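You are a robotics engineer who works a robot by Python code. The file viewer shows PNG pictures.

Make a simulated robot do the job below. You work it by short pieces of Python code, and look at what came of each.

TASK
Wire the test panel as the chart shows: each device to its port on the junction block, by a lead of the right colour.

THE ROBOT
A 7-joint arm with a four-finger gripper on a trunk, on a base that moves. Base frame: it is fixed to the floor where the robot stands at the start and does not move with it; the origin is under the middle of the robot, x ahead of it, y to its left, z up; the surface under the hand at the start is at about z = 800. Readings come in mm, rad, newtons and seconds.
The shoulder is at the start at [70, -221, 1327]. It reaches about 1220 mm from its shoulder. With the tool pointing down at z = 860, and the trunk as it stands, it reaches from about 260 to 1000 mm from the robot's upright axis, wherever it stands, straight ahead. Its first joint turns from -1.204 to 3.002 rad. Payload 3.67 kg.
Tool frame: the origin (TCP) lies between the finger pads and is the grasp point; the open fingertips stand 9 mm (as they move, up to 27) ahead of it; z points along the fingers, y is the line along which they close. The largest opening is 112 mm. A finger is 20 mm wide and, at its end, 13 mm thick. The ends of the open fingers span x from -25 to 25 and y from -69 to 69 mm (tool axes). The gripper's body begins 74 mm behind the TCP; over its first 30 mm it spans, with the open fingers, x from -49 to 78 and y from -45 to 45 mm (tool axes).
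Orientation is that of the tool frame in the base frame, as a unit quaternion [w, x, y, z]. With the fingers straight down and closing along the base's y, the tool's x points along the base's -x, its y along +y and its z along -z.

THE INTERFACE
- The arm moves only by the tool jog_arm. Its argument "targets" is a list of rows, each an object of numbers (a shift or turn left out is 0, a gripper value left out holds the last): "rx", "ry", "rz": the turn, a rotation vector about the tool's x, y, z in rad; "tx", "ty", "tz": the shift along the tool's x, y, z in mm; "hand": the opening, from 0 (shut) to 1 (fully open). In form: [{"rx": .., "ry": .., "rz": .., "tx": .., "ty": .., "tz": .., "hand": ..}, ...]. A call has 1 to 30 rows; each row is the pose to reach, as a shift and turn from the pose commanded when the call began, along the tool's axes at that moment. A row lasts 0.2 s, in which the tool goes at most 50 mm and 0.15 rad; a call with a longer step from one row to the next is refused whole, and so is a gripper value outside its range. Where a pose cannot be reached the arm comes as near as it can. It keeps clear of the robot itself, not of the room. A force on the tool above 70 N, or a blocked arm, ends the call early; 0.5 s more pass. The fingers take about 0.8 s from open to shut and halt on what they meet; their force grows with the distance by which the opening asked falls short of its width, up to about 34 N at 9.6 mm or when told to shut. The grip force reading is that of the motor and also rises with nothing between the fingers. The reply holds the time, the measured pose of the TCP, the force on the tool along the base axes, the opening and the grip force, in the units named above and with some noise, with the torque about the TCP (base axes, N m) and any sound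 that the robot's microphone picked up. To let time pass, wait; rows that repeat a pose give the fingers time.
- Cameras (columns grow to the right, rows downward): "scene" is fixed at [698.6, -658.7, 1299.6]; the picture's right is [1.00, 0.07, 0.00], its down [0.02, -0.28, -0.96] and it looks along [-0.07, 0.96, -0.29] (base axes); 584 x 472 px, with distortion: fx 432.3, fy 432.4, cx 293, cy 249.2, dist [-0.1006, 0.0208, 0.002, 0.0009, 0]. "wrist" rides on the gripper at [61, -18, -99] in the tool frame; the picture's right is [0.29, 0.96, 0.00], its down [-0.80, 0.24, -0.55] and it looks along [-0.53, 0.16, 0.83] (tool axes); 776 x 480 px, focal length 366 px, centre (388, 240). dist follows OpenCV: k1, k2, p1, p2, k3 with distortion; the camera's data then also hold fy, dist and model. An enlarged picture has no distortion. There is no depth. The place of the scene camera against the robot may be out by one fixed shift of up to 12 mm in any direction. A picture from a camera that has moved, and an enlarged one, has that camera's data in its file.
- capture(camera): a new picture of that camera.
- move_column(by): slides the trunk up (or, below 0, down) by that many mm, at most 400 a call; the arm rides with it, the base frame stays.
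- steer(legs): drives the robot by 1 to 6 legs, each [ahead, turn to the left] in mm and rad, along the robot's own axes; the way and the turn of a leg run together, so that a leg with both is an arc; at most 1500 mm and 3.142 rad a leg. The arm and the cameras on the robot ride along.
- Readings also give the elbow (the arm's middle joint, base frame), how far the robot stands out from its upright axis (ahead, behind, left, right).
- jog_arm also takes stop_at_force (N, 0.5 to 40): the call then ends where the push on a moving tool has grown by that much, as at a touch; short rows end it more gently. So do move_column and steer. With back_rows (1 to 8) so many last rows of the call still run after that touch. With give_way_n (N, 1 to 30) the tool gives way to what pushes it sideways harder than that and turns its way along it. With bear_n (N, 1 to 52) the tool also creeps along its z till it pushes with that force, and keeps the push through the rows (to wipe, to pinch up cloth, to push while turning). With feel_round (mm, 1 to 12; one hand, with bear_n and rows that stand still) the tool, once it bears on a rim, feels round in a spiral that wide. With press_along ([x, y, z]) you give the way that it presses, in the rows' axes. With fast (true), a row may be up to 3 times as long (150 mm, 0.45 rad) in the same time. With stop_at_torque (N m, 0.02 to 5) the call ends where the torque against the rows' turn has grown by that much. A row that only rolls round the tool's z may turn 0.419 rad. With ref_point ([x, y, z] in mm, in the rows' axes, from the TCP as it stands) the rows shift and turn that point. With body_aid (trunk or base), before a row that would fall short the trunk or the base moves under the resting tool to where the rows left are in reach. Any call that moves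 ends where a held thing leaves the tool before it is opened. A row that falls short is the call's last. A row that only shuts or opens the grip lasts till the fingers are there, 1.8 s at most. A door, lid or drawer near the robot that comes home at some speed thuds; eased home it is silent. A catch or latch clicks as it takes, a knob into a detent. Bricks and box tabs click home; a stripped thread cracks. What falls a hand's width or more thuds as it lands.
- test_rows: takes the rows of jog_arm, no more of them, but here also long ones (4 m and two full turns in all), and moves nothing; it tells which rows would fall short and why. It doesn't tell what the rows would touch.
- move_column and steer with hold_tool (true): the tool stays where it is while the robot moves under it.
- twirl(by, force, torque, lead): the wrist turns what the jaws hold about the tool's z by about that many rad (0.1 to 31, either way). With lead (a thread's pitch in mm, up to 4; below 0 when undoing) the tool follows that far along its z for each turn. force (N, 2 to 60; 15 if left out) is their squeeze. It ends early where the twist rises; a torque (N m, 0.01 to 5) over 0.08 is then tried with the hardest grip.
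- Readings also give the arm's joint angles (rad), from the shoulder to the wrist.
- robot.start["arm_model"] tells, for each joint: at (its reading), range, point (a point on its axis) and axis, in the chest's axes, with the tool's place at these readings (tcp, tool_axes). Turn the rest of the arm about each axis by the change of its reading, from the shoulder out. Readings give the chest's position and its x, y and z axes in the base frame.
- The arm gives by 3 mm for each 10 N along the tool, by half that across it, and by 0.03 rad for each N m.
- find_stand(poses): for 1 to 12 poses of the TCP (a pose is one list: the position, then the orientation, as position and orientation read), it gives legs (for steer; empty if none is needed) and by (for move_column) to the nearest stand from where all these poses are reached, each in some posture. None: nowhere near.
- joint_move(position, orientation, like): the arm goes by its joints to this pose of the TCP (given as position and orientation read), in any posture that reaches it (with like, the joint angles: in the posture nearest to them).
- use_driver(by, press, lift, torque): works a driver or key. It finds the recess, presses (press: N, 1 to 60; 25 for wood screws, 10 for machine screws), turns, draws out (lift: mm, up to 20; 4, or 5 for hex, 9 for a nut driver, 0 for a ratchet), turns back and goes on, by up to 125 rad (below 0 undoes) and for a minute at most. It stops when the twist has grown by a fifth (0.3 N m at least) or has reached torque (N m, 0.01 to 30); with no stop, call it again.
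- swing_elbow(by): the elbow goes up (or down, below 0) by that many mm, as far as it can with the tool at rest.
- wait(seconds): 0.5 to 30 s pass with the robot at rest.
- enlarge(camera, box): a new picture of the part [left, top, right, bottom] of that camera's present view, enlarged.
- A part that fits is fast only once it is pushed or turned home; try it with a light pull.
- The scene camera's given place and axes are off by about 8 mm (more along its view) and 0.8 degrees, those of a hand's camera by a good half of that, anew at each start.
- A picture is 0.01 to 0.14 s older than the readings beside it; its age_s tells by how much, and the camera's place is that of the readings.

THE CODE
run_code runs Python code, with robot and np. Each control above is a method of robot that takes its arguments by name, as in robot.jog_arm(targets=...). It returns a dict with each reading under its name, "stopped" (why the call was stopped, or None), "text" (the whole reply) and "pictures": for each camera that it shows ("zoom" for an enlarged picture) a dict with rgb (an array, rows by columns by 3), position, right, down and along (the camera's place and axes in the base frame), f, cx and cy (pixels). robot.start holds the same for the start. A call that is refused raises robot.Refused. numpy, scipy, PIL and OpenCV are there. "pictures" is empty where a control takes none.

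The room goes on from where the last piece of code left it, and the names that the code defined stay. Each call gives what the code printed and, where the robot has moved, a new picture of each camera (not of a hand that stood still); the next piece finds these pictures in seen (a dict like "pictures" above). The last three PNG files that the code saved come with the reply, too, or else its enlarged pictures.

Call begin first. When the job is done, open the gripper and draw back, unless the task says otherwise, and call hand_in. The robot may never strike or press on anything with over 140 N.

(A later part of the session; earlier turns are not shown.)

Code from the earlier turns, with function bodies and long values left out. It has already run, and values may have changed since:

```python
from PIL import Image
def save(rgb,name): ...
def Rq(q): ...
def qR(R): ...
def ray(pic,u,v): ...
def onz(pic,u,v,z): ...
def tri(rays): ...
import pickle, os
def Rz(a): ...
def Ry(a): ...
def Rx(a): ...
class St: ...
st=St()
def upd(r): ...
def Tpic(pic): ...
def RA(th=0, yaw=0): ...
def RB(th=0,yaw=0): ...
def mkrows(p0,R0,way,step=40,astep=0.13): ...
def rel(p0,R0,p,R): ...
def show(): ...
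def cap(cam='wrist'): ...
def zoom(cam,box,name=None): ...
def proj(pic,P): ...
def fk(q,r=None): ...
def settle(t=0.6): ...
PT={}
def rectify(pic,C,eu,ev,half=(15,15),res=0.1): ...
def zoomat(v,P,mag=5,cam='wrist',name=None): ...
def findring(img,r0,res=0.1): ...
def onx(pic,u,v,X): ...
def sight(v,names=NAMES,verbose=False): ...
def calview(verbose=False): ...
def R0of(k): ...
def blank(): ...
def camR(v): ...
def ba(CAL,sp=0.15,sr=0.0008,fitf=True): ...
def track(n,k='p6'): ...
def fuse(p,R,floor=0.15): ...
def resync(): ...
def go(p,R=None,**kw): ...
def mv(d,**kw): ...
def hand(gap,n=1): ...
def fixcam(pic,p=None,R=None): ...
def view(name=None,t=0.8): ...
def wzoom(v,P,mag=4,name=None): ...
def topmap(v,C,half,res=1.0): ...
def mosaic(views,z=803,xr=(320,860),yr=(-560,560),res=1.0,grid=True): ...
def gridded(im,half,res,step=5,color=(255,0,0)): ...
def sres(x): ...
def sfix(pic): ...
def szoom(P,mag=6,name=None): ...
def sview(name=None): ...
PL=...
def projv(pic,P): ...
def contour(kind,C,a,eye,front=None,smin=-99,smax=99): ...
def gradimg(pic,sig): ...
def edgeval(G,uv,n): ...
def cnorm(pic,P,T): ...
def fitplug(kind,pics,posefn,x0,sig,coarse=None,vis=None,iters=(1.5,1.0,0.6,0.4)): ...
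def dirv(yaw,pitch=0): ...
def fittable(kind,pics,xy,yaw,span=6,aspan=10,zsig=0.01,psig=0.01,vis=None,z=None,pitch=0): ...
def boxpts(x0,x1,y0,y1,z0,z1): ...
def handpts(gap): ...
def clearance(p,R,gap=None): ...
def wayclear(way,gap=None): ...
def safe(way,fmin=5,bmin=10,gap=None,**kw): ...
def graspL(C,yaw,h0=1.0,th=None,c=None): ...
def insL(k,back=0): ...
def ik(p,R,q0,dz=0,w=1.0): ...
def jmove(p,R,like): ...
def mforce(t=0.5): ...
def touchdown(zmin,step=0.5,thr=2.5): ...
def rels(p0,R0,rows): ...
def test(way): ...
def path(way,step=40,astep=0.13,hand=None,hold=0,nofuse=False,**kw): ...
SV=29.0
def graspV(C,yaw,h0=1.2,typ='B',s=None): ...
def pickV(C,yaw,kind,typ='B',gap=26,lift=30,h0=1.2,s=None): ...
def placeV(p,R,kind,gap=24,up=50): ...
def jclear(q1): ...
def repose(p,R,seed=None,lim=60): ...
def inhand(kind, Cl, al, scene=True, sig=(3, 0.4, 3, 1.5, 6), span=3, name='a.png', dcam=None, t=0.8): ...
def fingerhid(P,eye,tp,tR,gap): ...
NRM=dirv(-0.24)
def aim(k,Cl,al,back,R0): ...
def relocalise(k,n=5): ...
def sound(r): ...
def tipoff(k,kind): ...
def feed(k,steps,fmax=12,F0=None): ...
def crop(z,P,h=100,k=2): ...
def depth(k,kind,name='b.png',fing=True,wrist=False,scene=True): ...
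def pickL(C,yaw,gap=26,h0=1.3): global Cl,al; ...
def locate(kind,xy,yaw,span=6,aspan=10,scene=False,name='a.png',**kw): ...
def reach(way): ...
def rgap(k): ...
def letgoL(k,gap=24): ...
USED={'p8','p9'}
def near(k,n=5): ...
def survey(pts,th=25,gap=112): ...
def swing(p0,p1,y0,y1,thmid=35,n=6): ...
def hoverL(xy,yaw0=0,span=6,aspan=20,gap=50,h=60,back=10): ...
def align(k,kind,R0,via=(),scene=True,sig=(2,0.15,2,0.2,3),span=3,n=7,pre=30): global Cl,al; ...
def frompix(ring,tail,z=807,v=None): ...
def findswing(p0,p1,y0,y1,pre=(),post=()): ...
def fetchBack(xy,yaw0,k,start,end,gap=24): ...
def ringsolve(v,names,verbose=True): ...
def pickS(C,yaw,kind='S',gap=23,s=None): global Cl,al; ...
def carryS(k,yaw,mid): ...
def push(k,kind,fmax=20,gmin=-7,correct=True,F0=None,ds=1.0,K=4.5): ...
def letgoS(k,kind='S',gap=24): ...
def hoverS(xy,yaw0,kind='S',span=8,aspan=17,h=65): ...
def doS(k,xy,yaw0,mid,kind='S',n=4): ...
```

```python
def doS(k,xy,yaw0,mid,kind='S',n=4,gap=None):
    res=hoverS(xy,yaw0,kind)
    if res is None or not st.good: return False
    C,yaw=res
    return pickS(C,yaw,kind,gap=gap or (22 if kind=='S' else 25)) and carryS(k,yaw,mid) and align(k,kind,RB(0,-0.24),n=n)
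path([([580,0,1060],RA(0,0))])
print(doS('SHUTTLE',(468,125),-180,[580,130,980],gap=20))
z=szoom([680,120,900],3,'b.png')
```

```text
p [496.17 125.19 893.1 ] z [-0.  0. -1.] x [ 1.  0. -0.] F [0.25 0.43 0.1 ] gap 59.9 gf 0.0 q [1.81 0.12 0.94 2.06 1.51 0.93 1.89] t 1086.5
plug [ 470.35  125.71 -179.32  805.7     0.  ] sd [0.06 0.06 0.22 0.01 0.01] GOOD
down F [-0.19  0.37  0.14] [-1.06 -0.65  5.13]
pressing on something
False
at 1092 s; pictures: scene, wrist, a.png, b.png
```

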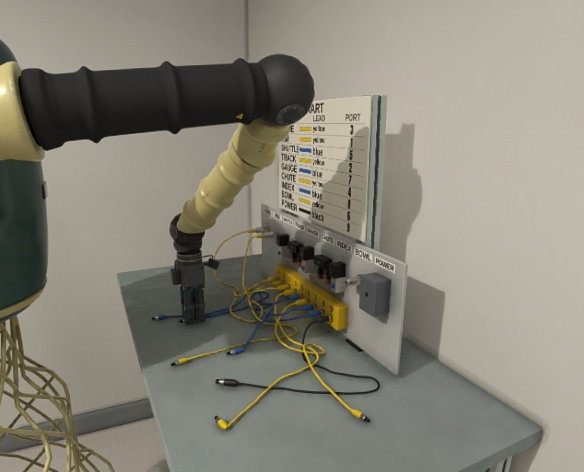

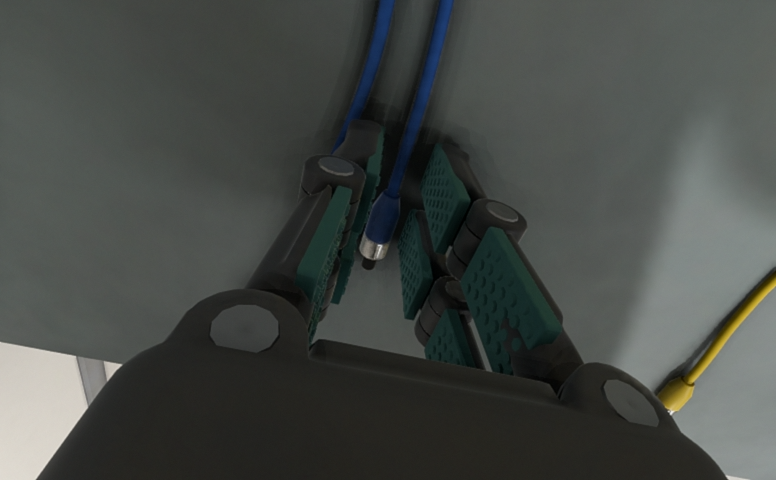

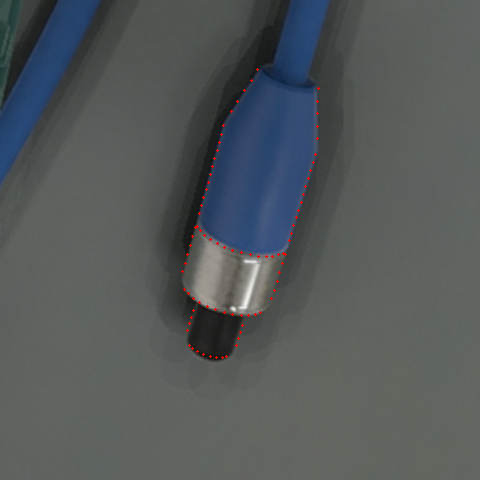

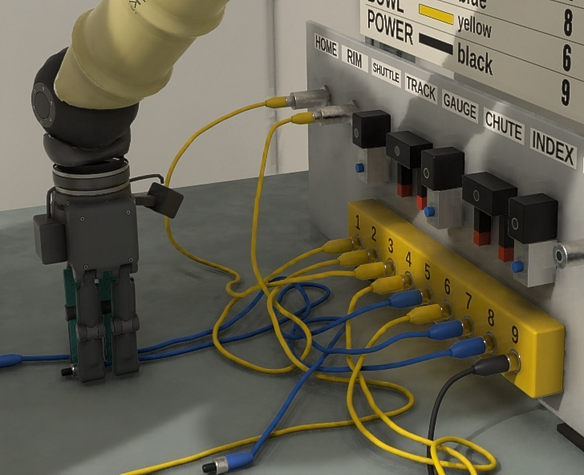

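```python
C=np.array([470.35,125.71,805.7]); yaw=-179.32
p,R=graspV(C,yaw)
mv([0,0,5],nofuse=True,step=3); hand(15,3); F0=mforce(); go(p+[0,-0.7,0],R,step=2,nofuse=True); F=mforce()-F0; print(F)
if F[2]<3:
    hand(0); go(p,R,nofuse=True); print(mforce()-F0,st.gap)
    Cl=st.cR.T@(C-st.cp); al=st.cR.T@dirv(yaw); mv([0,0,30],step=10)
    if abs(st.gap-11.5)<1 and carryS('SHUTTLE',yaw,[580,130,980]): align('SHUTTLE','S',RB(0,-0.24),n=3)
z=szoom([680,120,900],3,'b.png')
```

```text
[-0.37 -0.55  0.75]
[-0.32 -0.05  0.24] 11.5
p [ 663.98  177.25 1001.9 ] z [ 0.   -0.01 -1.  ] x [-1.  0. -0.] F [0.12 1.2  0.6 ] gap 11.5 gf 34.1 q [ 1.74  0.16  1.22  1.69  1.71  1.24 -1.66] t 1110.6
  ring TRACK [-0.45 -0.  ] 3.84 0.05 True
  pose corr [-0.08 -0.4   0.09 -0.04 -0.01 -0.06] sd [0.64 0.33 0.73 1.49 1.5  1.49] n 1
inhand d(along,left,up,yaw,pitch) [ 1.45  0.4   0.73 -0.01 -0.63] sd [0.13 0.08 0.18 0.17 0.52]
Cl [-30.45   0.4   21.37] al [-1.   -0.    0.01] tip off [-4.53  0.05  0.65] axis [ 1.   -0.01 -0.01]
at 1114 s; pictures: scene, wrist, a.png, b.png
```

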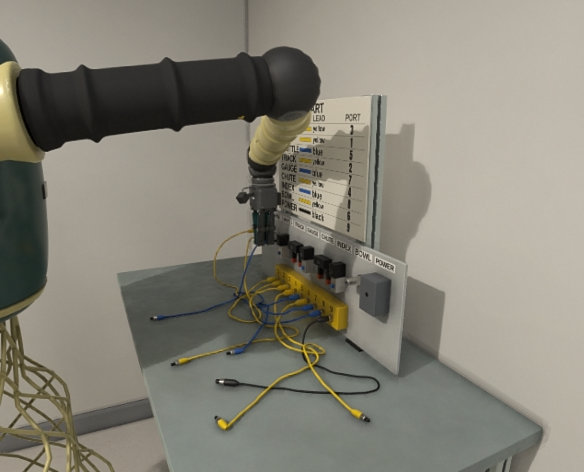

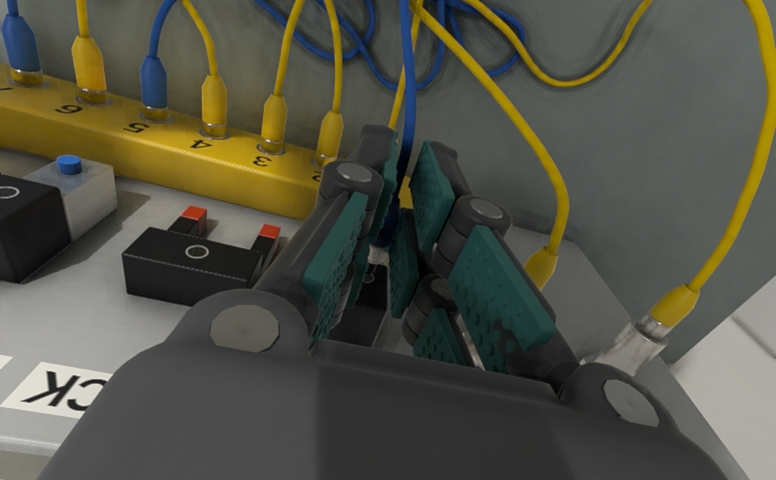

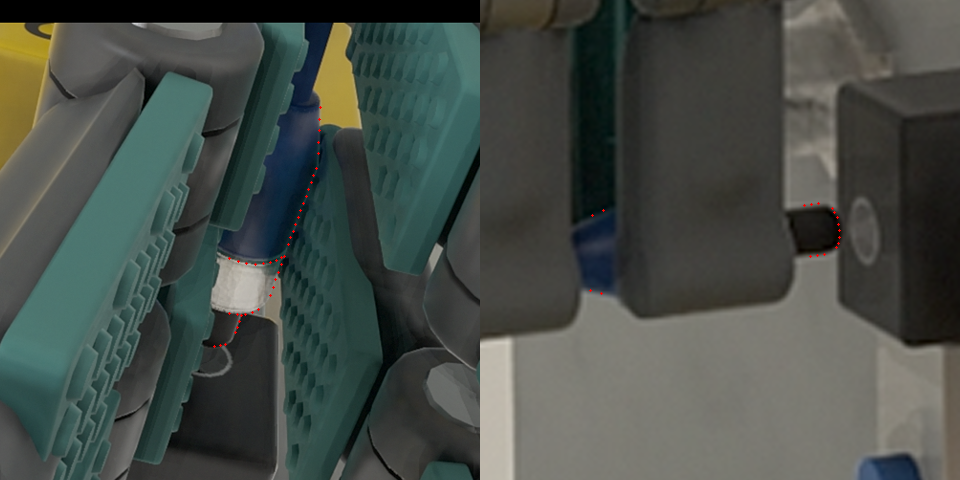

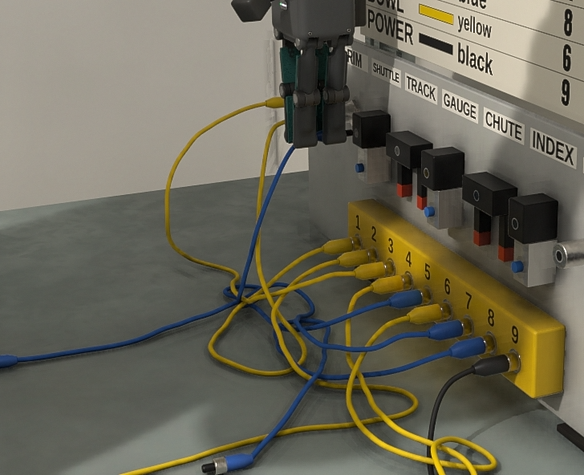

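```python
if push('SHUTTLE','S'):
    letgoS('SHUTTLE'); os.replace('b.png','c.png'); save(np.array(Image.open('c.png')),'c.png')
    print(doS('TRACK',(405,-81),-170,[570,-20,980],n=3))
z=szoom([680,50,900],3,'b.png')
```

```text
9.2:(-0.1,-0.2,-0.0) 8.2:(-0.6,1.1,1.4) 7.2:(-1.6,1.7,0.3) 6.2:(-2.2,0.2,1.1) 5.2:(-2.9,0.7,0.3) 4.2:(-4.6,0.6,0.6) 3.2:(-5.5,0.5,0.5) 2.2:(-7.2,0.4,0.9) 1.2:(-8.5,1.2,0.4) 0.2:(-8.8,0.3,-0.1) -0.8:(-11.7,-0.7,0.7) -1.8:(-12.4,-0.9,0.8) -2.8:(-8.9,0.1,0.6) -3.8:(-9.3,-0.1,0.7)['heard: snap'] -4.6:(-9.9,0.9,0.6) -2.6:(-7.2,0.3,0.4) -0.6:(-1.7,1.1,0.4) 0.7:(2.6,2.2,0.3) 1.1:(2.5,2.7,0.2) 1.5:(4.4,1.5,0.7) -0.5:(-0.1,0.6,0.8) -2.0:(-4.2,-0.8,1.7) -2.6:(-4.3,-0.7,1.1) -3.2:(-6.6,-0.4,1.5) -2.4:(-4.6,-0.8,0.7)
SNAPPED, pull 4.4
SHUTTLE true gap [-0.46 -0.09 -0.1   0.45 -0.43] sd [0.09 0.08 0.15 0.27 0.55]
p [434.63 -76.   893.  ] z [ 0. -0. -1.] x [0.98 0.18 0.  ] F [0.27 0.07 0.5 ] gap 60.4 gf 0.1 q [1.8  0.53 0.81 2.4  1.21 1.   1.72] t 1150.6
plug [ 406.69  -80.92 -169.2   805.7     0.  ] sd [0.06 0.07 0.23 0.01 0.01] GOOD
down F [-0.    0.04  0.  ] [-0.3   0.24  0.07]
gap 11.7 gf 33.7 F [ 0.32  0.42 -0.18]
lifted [ 0.26  0.31 -0.12] 11.7
p [ 665.75  102.11 1002.2 ] z [-0. -0. -1.] x [-1.  0.  0.] F [-0.23  0.6  -0.5 ] gap 11.7 gf 34.2 q [ 1.78  0.29  1.17  1.79  1.71  1.2  -1.7 ] t 1174.6
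  ring GAUGE [-0.64 -0.7 ] 3.8 0.05 True
  pose corr [-0.41 -0.41 -0.14  0.    0.03 -0.1 ] sd [0.59 0.34 0.78 1.49 1.5  1.49] n 1
inhand d(along,left,up,yaw,pitch) [-0.17  0.12  1.55 -0.05 -0.6 ] sd [0.17 0.08 0.28 0.18 0.67]
Cl [-28.83   0.12  20.55] al [-1.   -0.    0.01] tip off [-6.82 -0.41  1.36] axis [ 1.   -0.01 -0.01]
True
at 1179 s; pictures: scene, wrist, c.png, a.png, b.png
```

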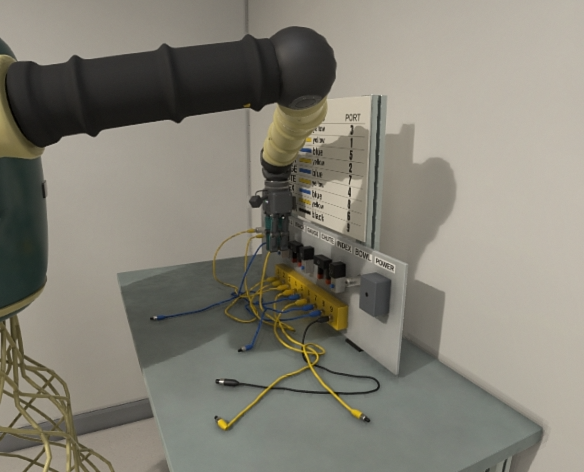

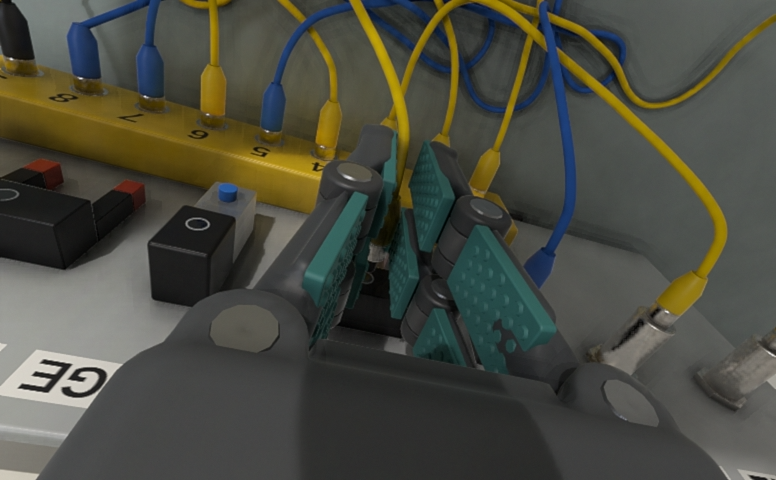

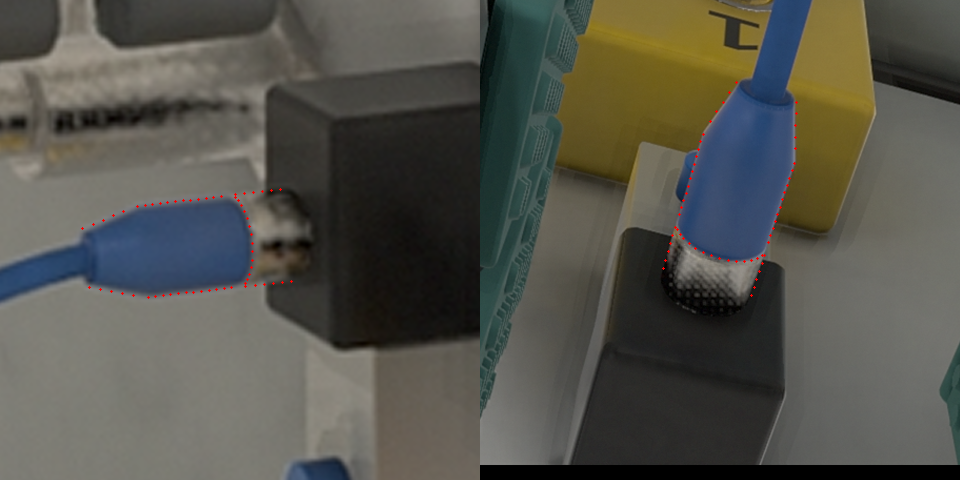

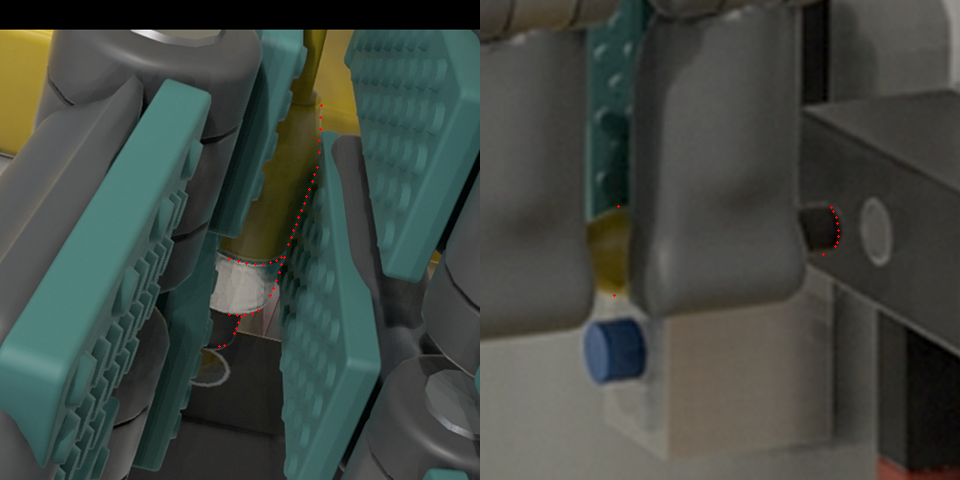

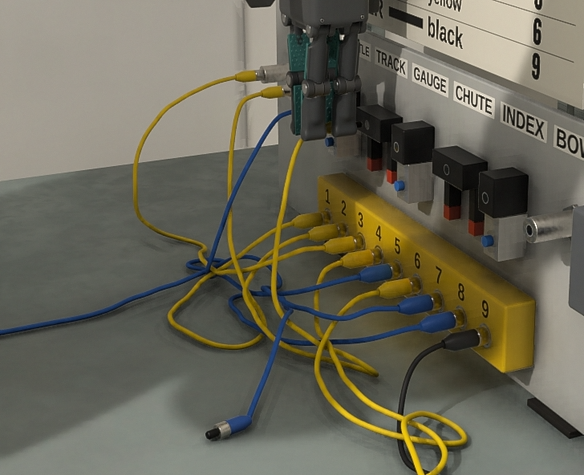

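```python
def keep(): save(np.array(Image.open('b.png')),'c.png')
if push('TRACK','S'):
    letgoS('TRACK'); keep()
    print(doS('GAUGE',(400,174),-185,[570,120,980],n=3))
z=szoom([680,20,900],3,'b.png')
```

```text
9.2:(0.2,-0.1,0.4) 8.2:(-0.0,-0.3,0.0) 7.2:(0.2,-1.7,0.9) 6.2:(-2.7,-1.7,0.8) 5.2:(-3.4,-1.6,0.8) 4.2:(-5.4,-3.4,1.1) 3.2:(-5.7,-3.1,1.4) 2.2:(-7.0,-3.6,0.8) 1.2:(-8.2,-2.9,1.2) 0.2:(-9.8,-2.3,0.8) -0.8:(-8.7,-3.2,0.5) -1.8:(-8.5,-3.1,0.7) -2.8:(-8.3,-2.5,1.0)['heard: snap'] -3.6:(-8.9,-2.0,0.6) -1.6:(-5.1,-1.1,0.2) 0.4:(2.1,-1.2,0.8) 0.9:(5.5,-1.4,0.8) -1.1:(-1.1,-1.9,2.2) -2.4:(-3.7,-2.0,1.4) -3.1:(-5.6,-3.7,1.0) -2.3:(-3.8,-1.8,0.9)
SNAPPED, pull 5.5
TRACK true gap [-1.11 -0.1  -0.1   0.33 -0.77] sd [0.09 0.07 0.14 0.27 0.5 ]
p [428.57 172.3  893.2 ] z [ 0.01 -0.   -1.  ] x [ 1.   -0.09  0.01] F [-0.39  0.92 -0.3 ] gap 60.3 gf 0.0 q [ 1.97 -0.15  0.84  2.09  1.58  0.71  2.17] t 1214.4
plug [ 400.89  173.71 -188.09  805.7     0.  ] sd [0.06 0.06 0.22 0.01 0.01] GOOD
down F [-0.06 -0.16 -0.11] [0.12 0.14 0.46]
gap 11.2 gf 33.3 F [ 0.12 -0.03  0.22]
lifted [ 0.07  0.11 -0.03] 11.2
p [ 667.25   27.91 1002.8 ] z [ 0.  0. -1.] x [-1. -0. -0.] F [-0.35 -0.61 -0.4 ] gap 11.2 gf 34.2 q [ 1.86  0.4   1.06  1.88  1.73  1.12 -1.77] t 1237.4
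  ring CHUTE [-0.18  0.28] 3.86 0.05 True
  pose corr [ 0.09 -0.22  0.17 -0.04 -0.02 -0.01] sd [0.64 0.33 0.73 1.49 1.5  1.49] n 1
inhand d(along,left,up,yaw,pitch) [-0.35  0.36  0.43 -0.08 -1.2 ] sd [0.17 0.09 0.29 0.18 0.68]
Cl [-28.65   0.36  21.67] al [-1.   -0.    0.02] tip off [-6.08  0.4   0.38] axis [ 1.   -0.01 -0.02]
True
at 1241 s; pictures: scene, wrist, c.png, a.png, b.png
```

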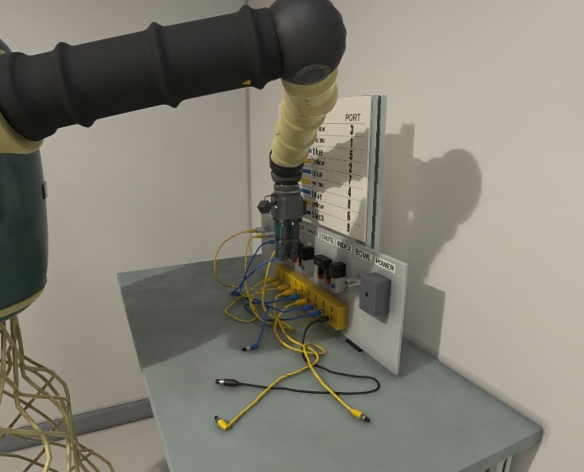

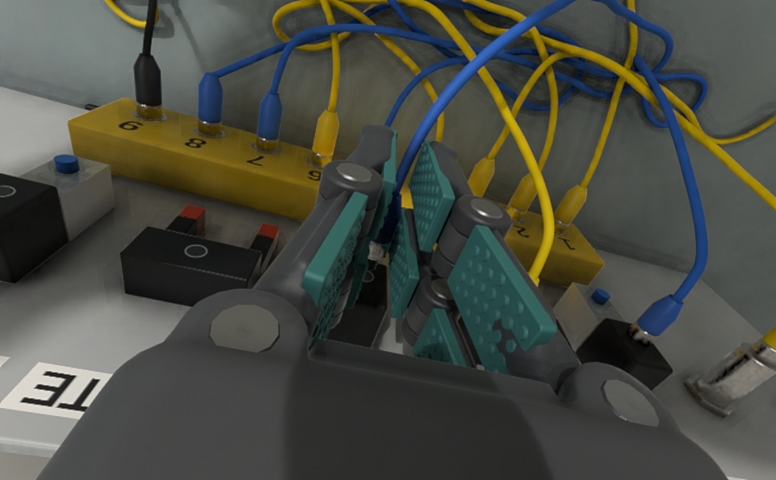

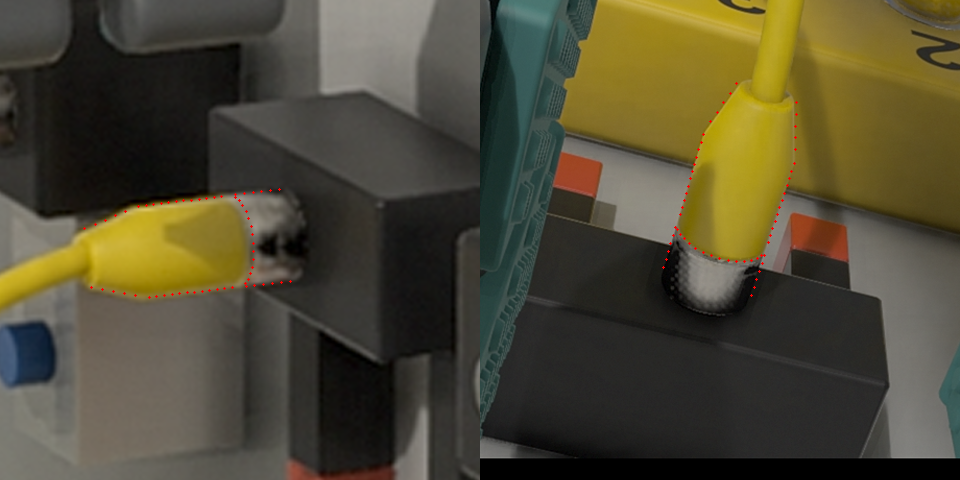

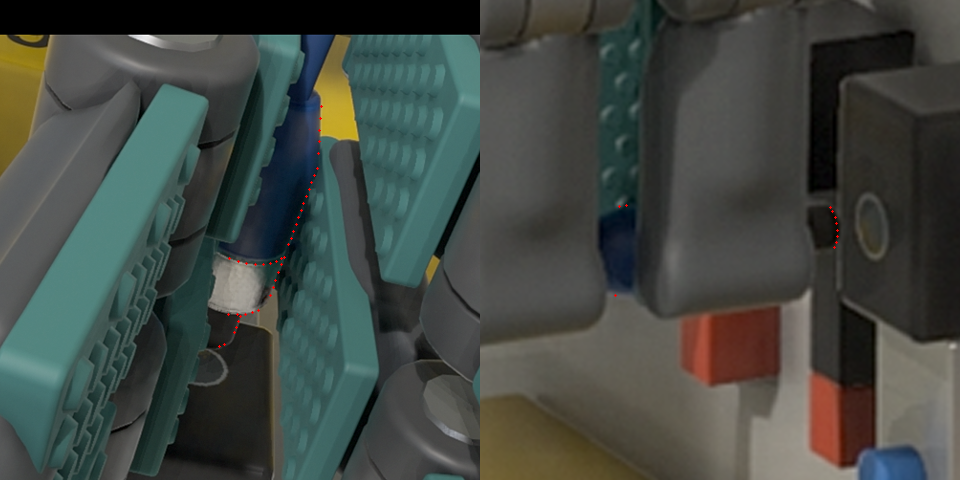

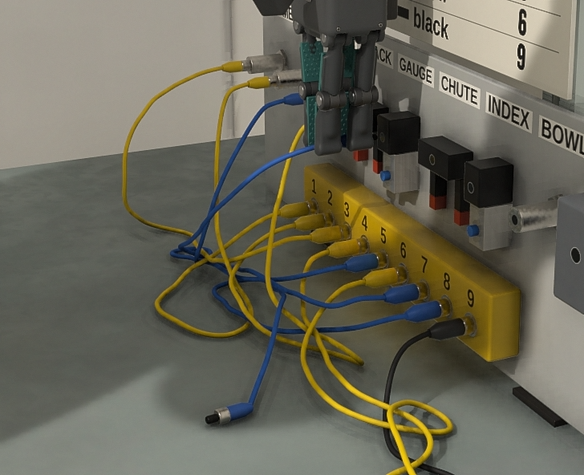

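```python
if push('GAUGE','S'):
    letgoS('GAUGE')
    path([([620,20,1050],RB(0,0)),([580,-20,1050],RB(0,-90)),([580,-40,1050],RA(0,0))])
    TV=survey([[600,-20,1060],[630,-150,1040],[630,-330,1020],[520,-260,980]])
    save(mosaic(TV,yr=(-480,200),res=0.75),'a.png')
```

```text
9.2:(0.2,0.0,0.4) 8.2:(-0.2,-0.1,-1.4) 7.2:(-0.8,0.5,-1.5) 6.2:(-2.2,-0.3,-2.2) 5.2:(-3.4,-1.0,-1.7) 4.2:(-4.8,-0.7,-1.8) 3.2:(-5.8,-0.1,-1.9) 2.2:(-6.7,-0.6,-0.3) 1.2:(-8.6,-1.1,0.1) 0.2:(-10.2,-1.8,0.9) -0.8:(-11.0,-2.1,0.5) -1.8:(-8.2,-1.0,0.7) -2.8:(-8.6,-2.0,-1.1)['heard: snap'] -3.6:(-8.8,-2.5,0.5) -1.6:(-4.9,-1.6,0.4) 0.4:(1.5,-0.8,0.6) 1.0:(4.9,-0.9,-1.2) -1.0:(-0.8,-2.5,-0.8) -2.4:(-3.5,-1.8,-1.5) -3.2:(-5.9,-1.4,-0.9) -2.4:(-3.9,-1.6,0.9)
SNAPPED, pull 4.9
GAUGE true gap [-0.11  0.04  0.03 -0.12 -0.27] sd [0.08 0.05 0.13 0.2  0.46]
NOT REACHABLE would fall short: row 1 (row 1: joint 4 at its end (1 is at the shoulder); short by 5.0 mm and 0.0 rad; the last pose is in reach with the trunk moved by 50.0 mm; with body_aid the robot looks for a place from which the rows are in reach)
at 1281 s; pictures: scene, wrist, b.png, a.png
```

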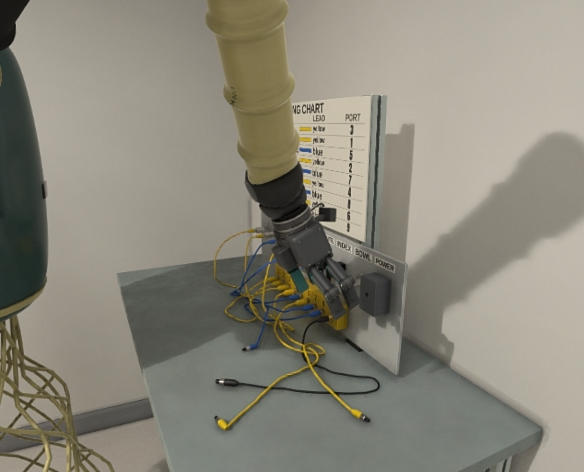

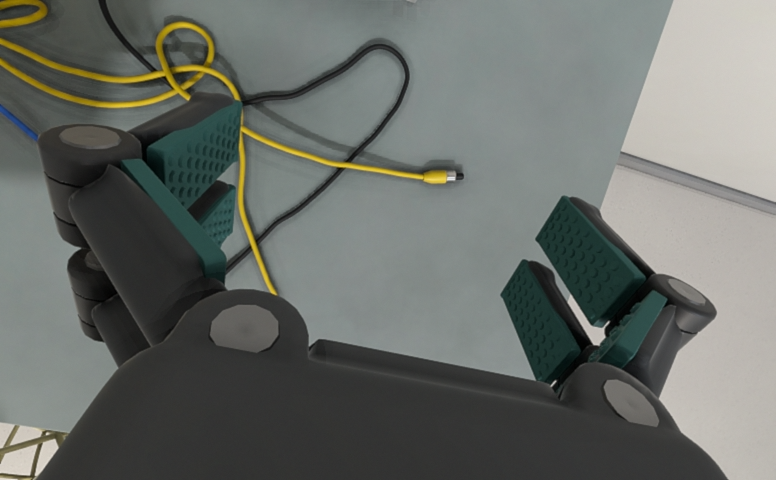

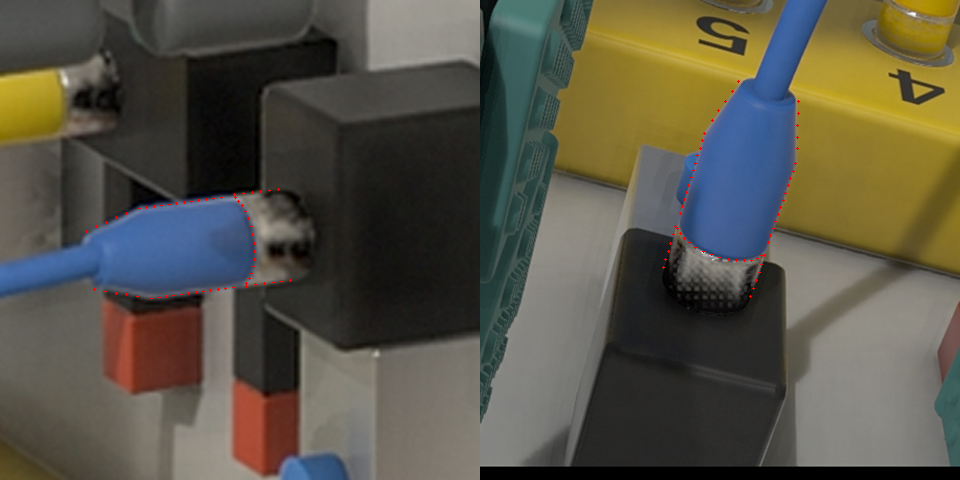

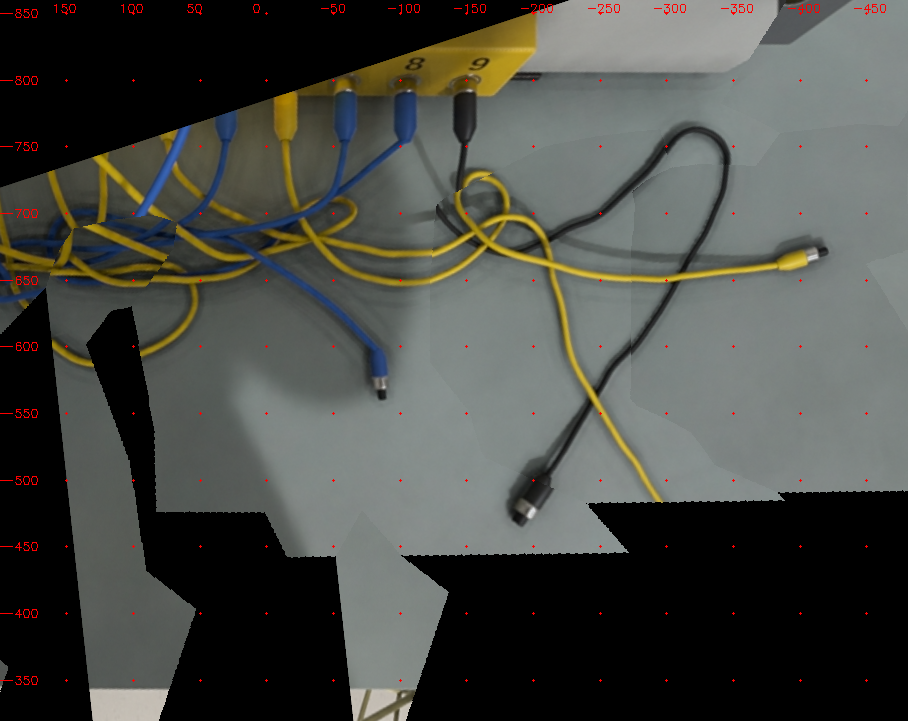

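```python
path([([600,-200,1040],RA(0,0))])
res=hoverS((568,-86),-175)
if res is not None and st.good:
    C,yaw=res
    if pickV(C,yaw,'S',gap=22,s=0,lift=8):
        ps,Rs=graspV((535,-140),-130,s=0)
        if safe([(st.cp+[-5,-5,0],RB(0,-135)),(ps+[0,0,8],Rs)],step=12,astep=0.1,fmin=0,stop_at_force=4):
            print(mforce()); placeV(ps,Rs,'S',gap=24,up=65); hand(60,3); mv(-29*dirv(-130))
```

```text
p [598.9  -82.27 890.4 ] z [ 0. -0. -1.] x [1.   0.09 0.  ] F [0.05 0.09 0.1 ] gap 59.9 gf 0.1 q [2.09 0.21 0.47 2.06 1.75 0.52 1.35] t 1286.6
plug [ 567.31  -85.33 -173.7   805.7     0.  ] sd [0.06 0.06 0.22 0.01 0.01] GOOD
down F [-0.25  0.12  0.26] [-0.03  0.01  0.22]
gap 11.7 gf 34.0 F [ 0.05  0.39 -0.38]
lifted gap 11.7 F [ 0.3   0.26 -0.33]
[ 0.65  0.39 -0.01]
place F [ 0.35  0.16 -0.05] [ 0.02  0.67 -0.5 ]
at 1306 s; pictures: scene, wrist, a.png
```

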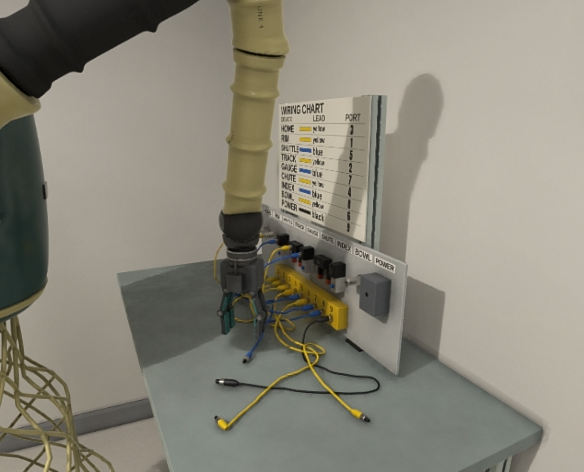

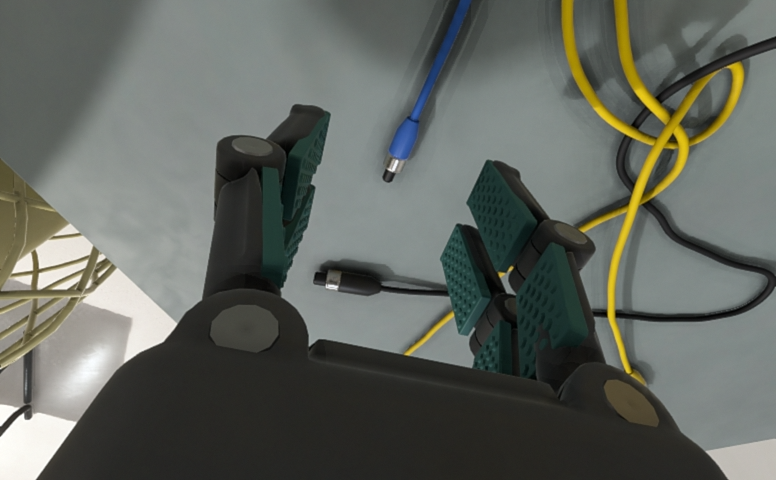

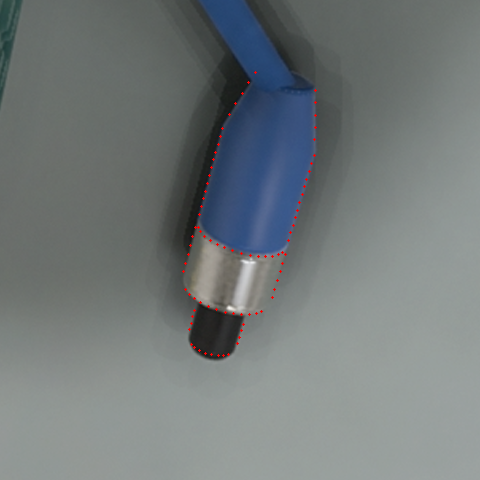

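```python
print(sorted(USED)); settle(0.5); show(); print('tracked',st.cp)
xy,y=frompix((391,171),(413,120),z=806,v=view(t=0)); print(xy,y)
C,yaw=locate('S',xy,y,span=4)
if st.good and pickS(C,yaw,gap=22) and carryS('INDEX',yaw,[600,-100,970]):
    align('INDEX','S',RB(0,-0.24),n=4)
z=szoom([680,-60,900],3,'b.png')
```

```text
['GAUGE', 'HOME', 'RIM', 'SHUTTLE', 'TRACK', 'p1', 'p2', 'p3', 'p4', 'p5', 'p6', 'p7', 'p8', 'p9']
p [ 553.88 -118.06  894.  ] z [-0.  0. -1.] x [0.65 0.76 0.  ] F [-0.15 -0.26 -0.3 ] gap 60.3 gf 0.0 q [2.17 0.15 0.33 2.18 1.65 0.36 0.69] t 1306.8
tracked [ 553.54 -117.92  893.32]
[ 547.32 -133.59] -135.11209233814154
plug [ 548.81 -132.49 -135.49  805.7    -0.  ] sd [0.06 0.06 0.25 0.01 0.01] GOOD
down F [ 0.   -0.17  0.42] [-0.1   0.19  0.17]
gap 12.3 gf 33.8 F [ 0.29  0.14 -0.39]
lifted [0.27 0.1  0.08] 12.3
p [ 665.09 -123.03 1002.9 ] z [-0.  0. -1.] x [-1.  0.  0.] F [-0.6  -0.23  1.  ] gap 12.3 gf 33.8 q [ 2.08  0.55  0.75  1.99  1.81  0.94 -1.96] t 1325.6
  ring BOWL [-0.54 -0.33] 3.82 0.05 True
  pose corr [-0.23 -0.4  -0.01 -0.02  0.01 -0.07] sd [0.59 0.33 0.77 1.49 1.5  1.49] n 1
inhand d(along,left,up,yaw,pitch) [-2.26 -0.    1.88  0.02 -1.48] sd [0.22 0.08 0.35 0.17 0.71]
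Cl [-26.74  -0.    20.22] al [-1.    0.    0.03] tip off [-8.64 -0.23  1.83] axis [ 1.   -0.   -0.03]
at 1329 s; pictures: scene, wrist, a.png, b.png
```

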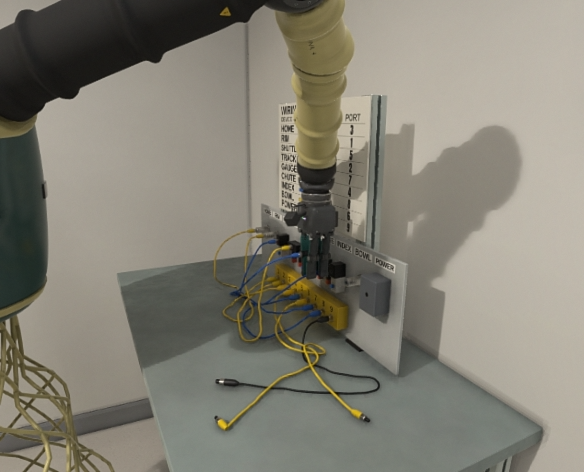

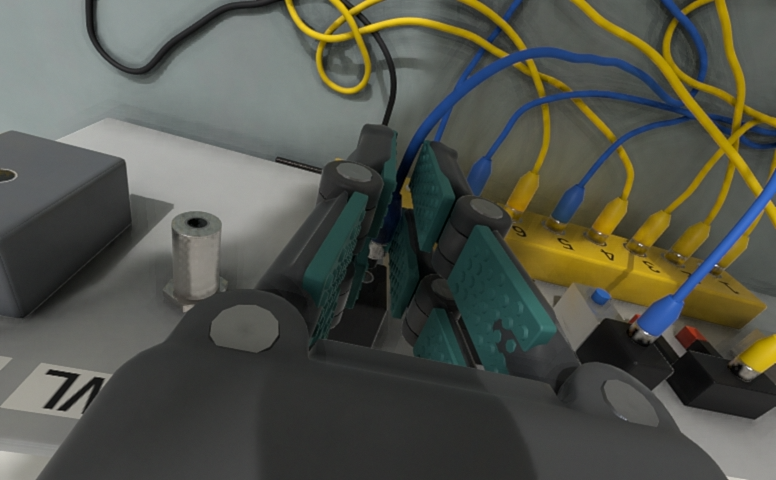

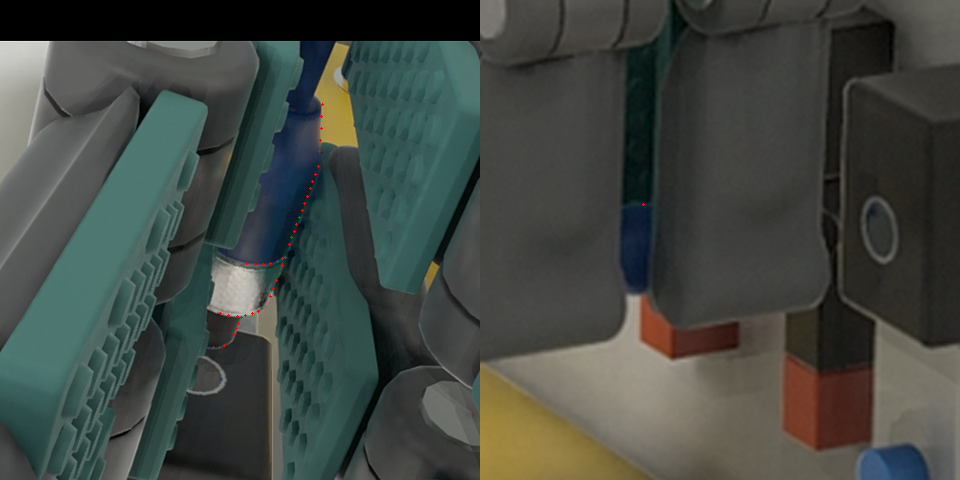

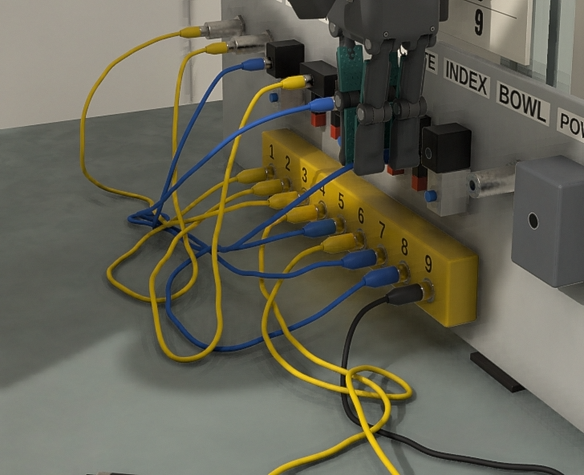

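```python
def measureYawed(k,kind,zc):
    global Cl,al
    Cl=np.array([-SV,0,zc]); al=np.array([-1.,0,0])
    if not safe([([690,PT[k][1],998],None),([690,PT[k][1],998],RB(0,-35))],step=15,stop_at_force=4): return False
    relocalise(k,4); Cl,al=inhand(kind,Cl,al,sig=(2,0.15,1.5,0.2,2),span=2,t=0,name='c.png'); print('in hand',Cl,al); return True
def alignW(k,kind):
    global Cl,al
    al0=al.copy(); al0[1]=0; al0/=np.linalg.norm(al0)
    p,R=aim(k,Cl,al0,PL[kind]['ln']+6,RB(0,-0.24))
    if not safe([(p-22*NRM,R),(p,R)],step=15,stop_at_force=4): return False
    relocalise(k,4); Cl,al=inhand(kind,Cl,al0,sig=(1,0.15,0.05,0.2,0.3),span=1,t=0,scene=False)
    print('Cl',Cl,'tip off',tipoff(k,kind),'axis',(st.cR@al).round(3)); return True
if measureYawed('INDEX','S',22.0): alignW('INDEX','S')
```

```text
ring CHUTE [-0.38  0.05] 3.85 0.04 True
  pose corr [ 0.09 -0.33 -0.03 -0.02  0.   -0.08] sd [0.73 0.31 0.66 1.49 1.49 1.48] n 1
inhand d(along,left,up,yaw,pitch) [-1.25  0.23  0.66  0.04 -3.66] sd [0.07 0.07 0.11 0.17 0.37]
in hand [-27.75   0.23  21.34] [-1.    0.    0.06]
  ring BOWL [0.7  0.29] 3.85 0.05 True
  pose corr [ 0.26  0.56 -0.02  0.03 -0.01  0.08] sd [0.63 0.34 0.74 1.49 1.5  1.49] n 1
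inhand d(along,left,up,yaw,pitch) [-0.22  0.03  0.    0.08  0.  ] sd [0.11 0.06 0.05 0.18 0.28]
Cl [-27.53   0.26  21.32] tip off [-5.83  0.64 -0.12] axis [ 1. -0. -0.]
at 1336 s; pictures: scene, wrist, c.png, a.png
```

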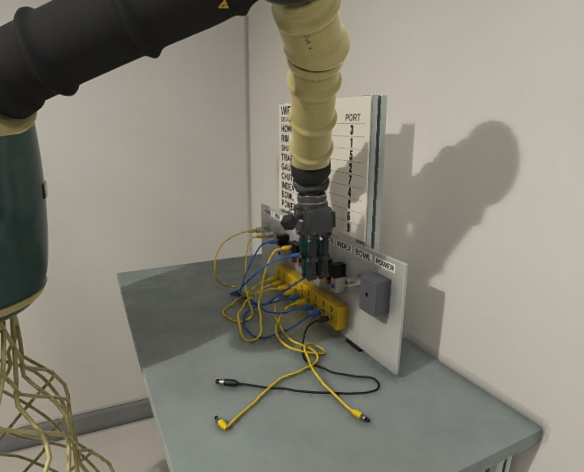

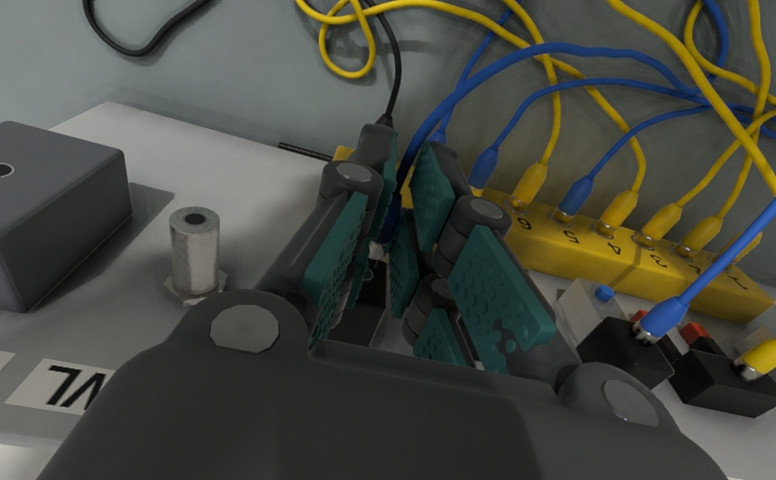

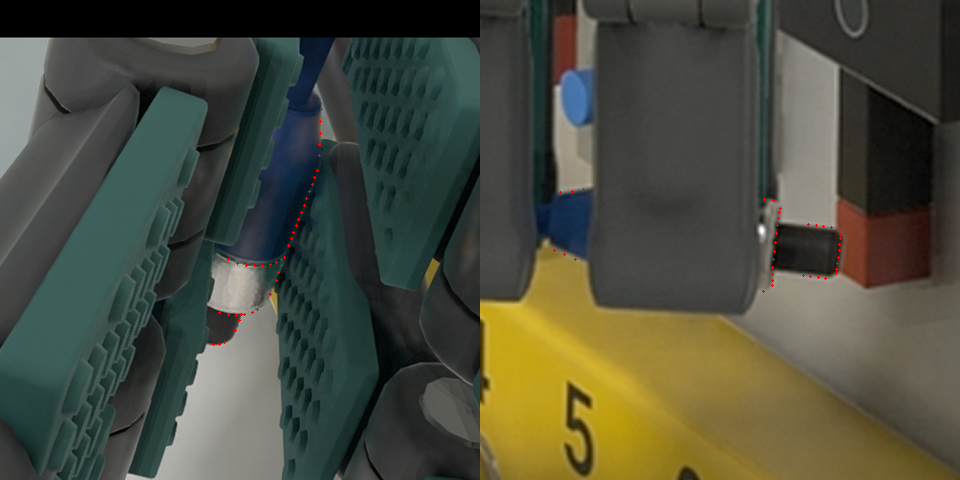

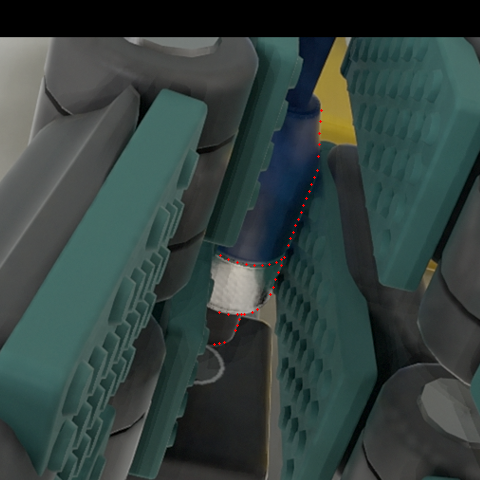

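```python
if push('INDEX','S',fmax=17):
    letgoS('INDEX')
```

```text
9.2:(-0.2,0.2,0.0) 8.2:(0.2,-0.2,-0.5) 7.2:(-1.8,-0.2,-0.3) 6.2:(-2.8,-0.5,1.1) 5.2:(-3.2,-0.5,0.7) 4.2:(-4.3,-0.7,1.3) 3.2:(-5.5,-0.1,1.2) 2.2:(-7.9,-1.0,0.9) 1.2:(-7.2,-0.8,1.3) 0.2:(-10.1,-0.7,0.9) -0.8:(-11.9,0.2,1.1) -1.8:(-8.2,0.7,0.2) -2.8:(-9.2,-0.3,1.0)['heard: snap'] -3.6:(-9.3,-0.7,0.7) -1.6:(-4.1,-1.0,0.4) 0.3:(1.8,-0.5,0.6) 0.8:(4.8,-1.7,0.7) -1.2:(-0.2,0.5,1.4) -2.7:(-4.2,0.3,1.4) -3.3:(-7.2,0.8,1.6) -2.5:(-4.7,0.3,2.0)
SNAPPED, pull 4.8
INDEX true gap [-1.01  0.75 -0.24 -0.2  -0.1 ] sd [0.09 0.08 0.13 0.27 0.46]
at 1362 s; pictures: scene, wrist, b.png
```

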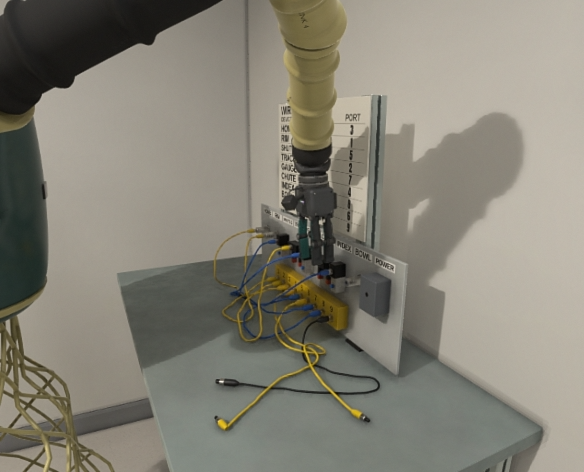

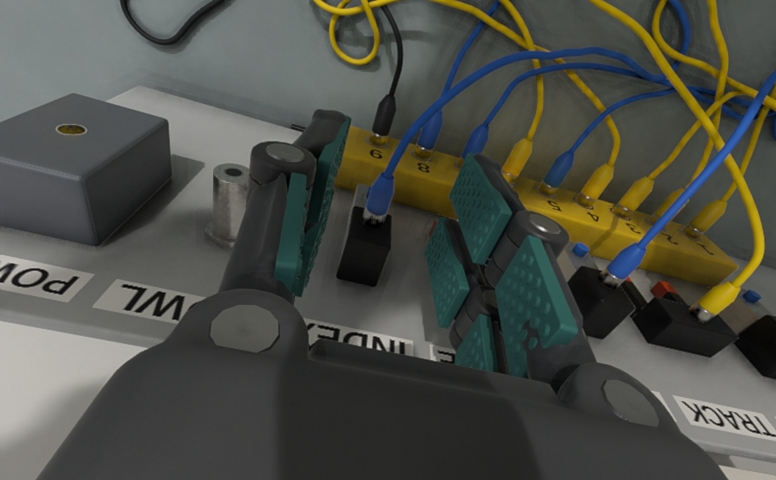

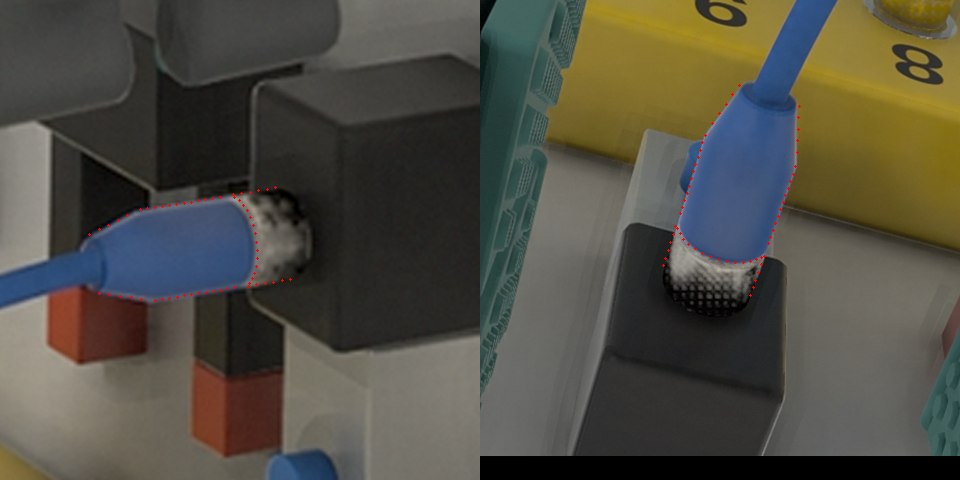

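```python
p,R=graspV((436,-300),95,typ='A',s=0)
way=[([640,-123,1040],RB(0,0)),([560,-250,1000],RB(0,-50)),(p+[0,0,65],R)]
if safe(way,gap=60):
    show(); C,yaw=locate('S',(436,-300),95,span=8,aspan=17)
```

```text
p [ 436.23 -300.82  890.7 ] z [ 0.01  0.   -1.  ] x [-0.09  1.    0.  ] F [0.27 0.07 0.2 ] gap 60.3 gf 0.1 q [ 2.16  0.95  0.31  2.43  1.17  0.83 -0.23] t 1364.9
plug [ 436.74 -299.23  102.01  805.7    -0.  ] sd [0.06 0.06 0.22 0.01 0.01] GOOD
at 1366 s; pictures: scene, wrist, a.png
```

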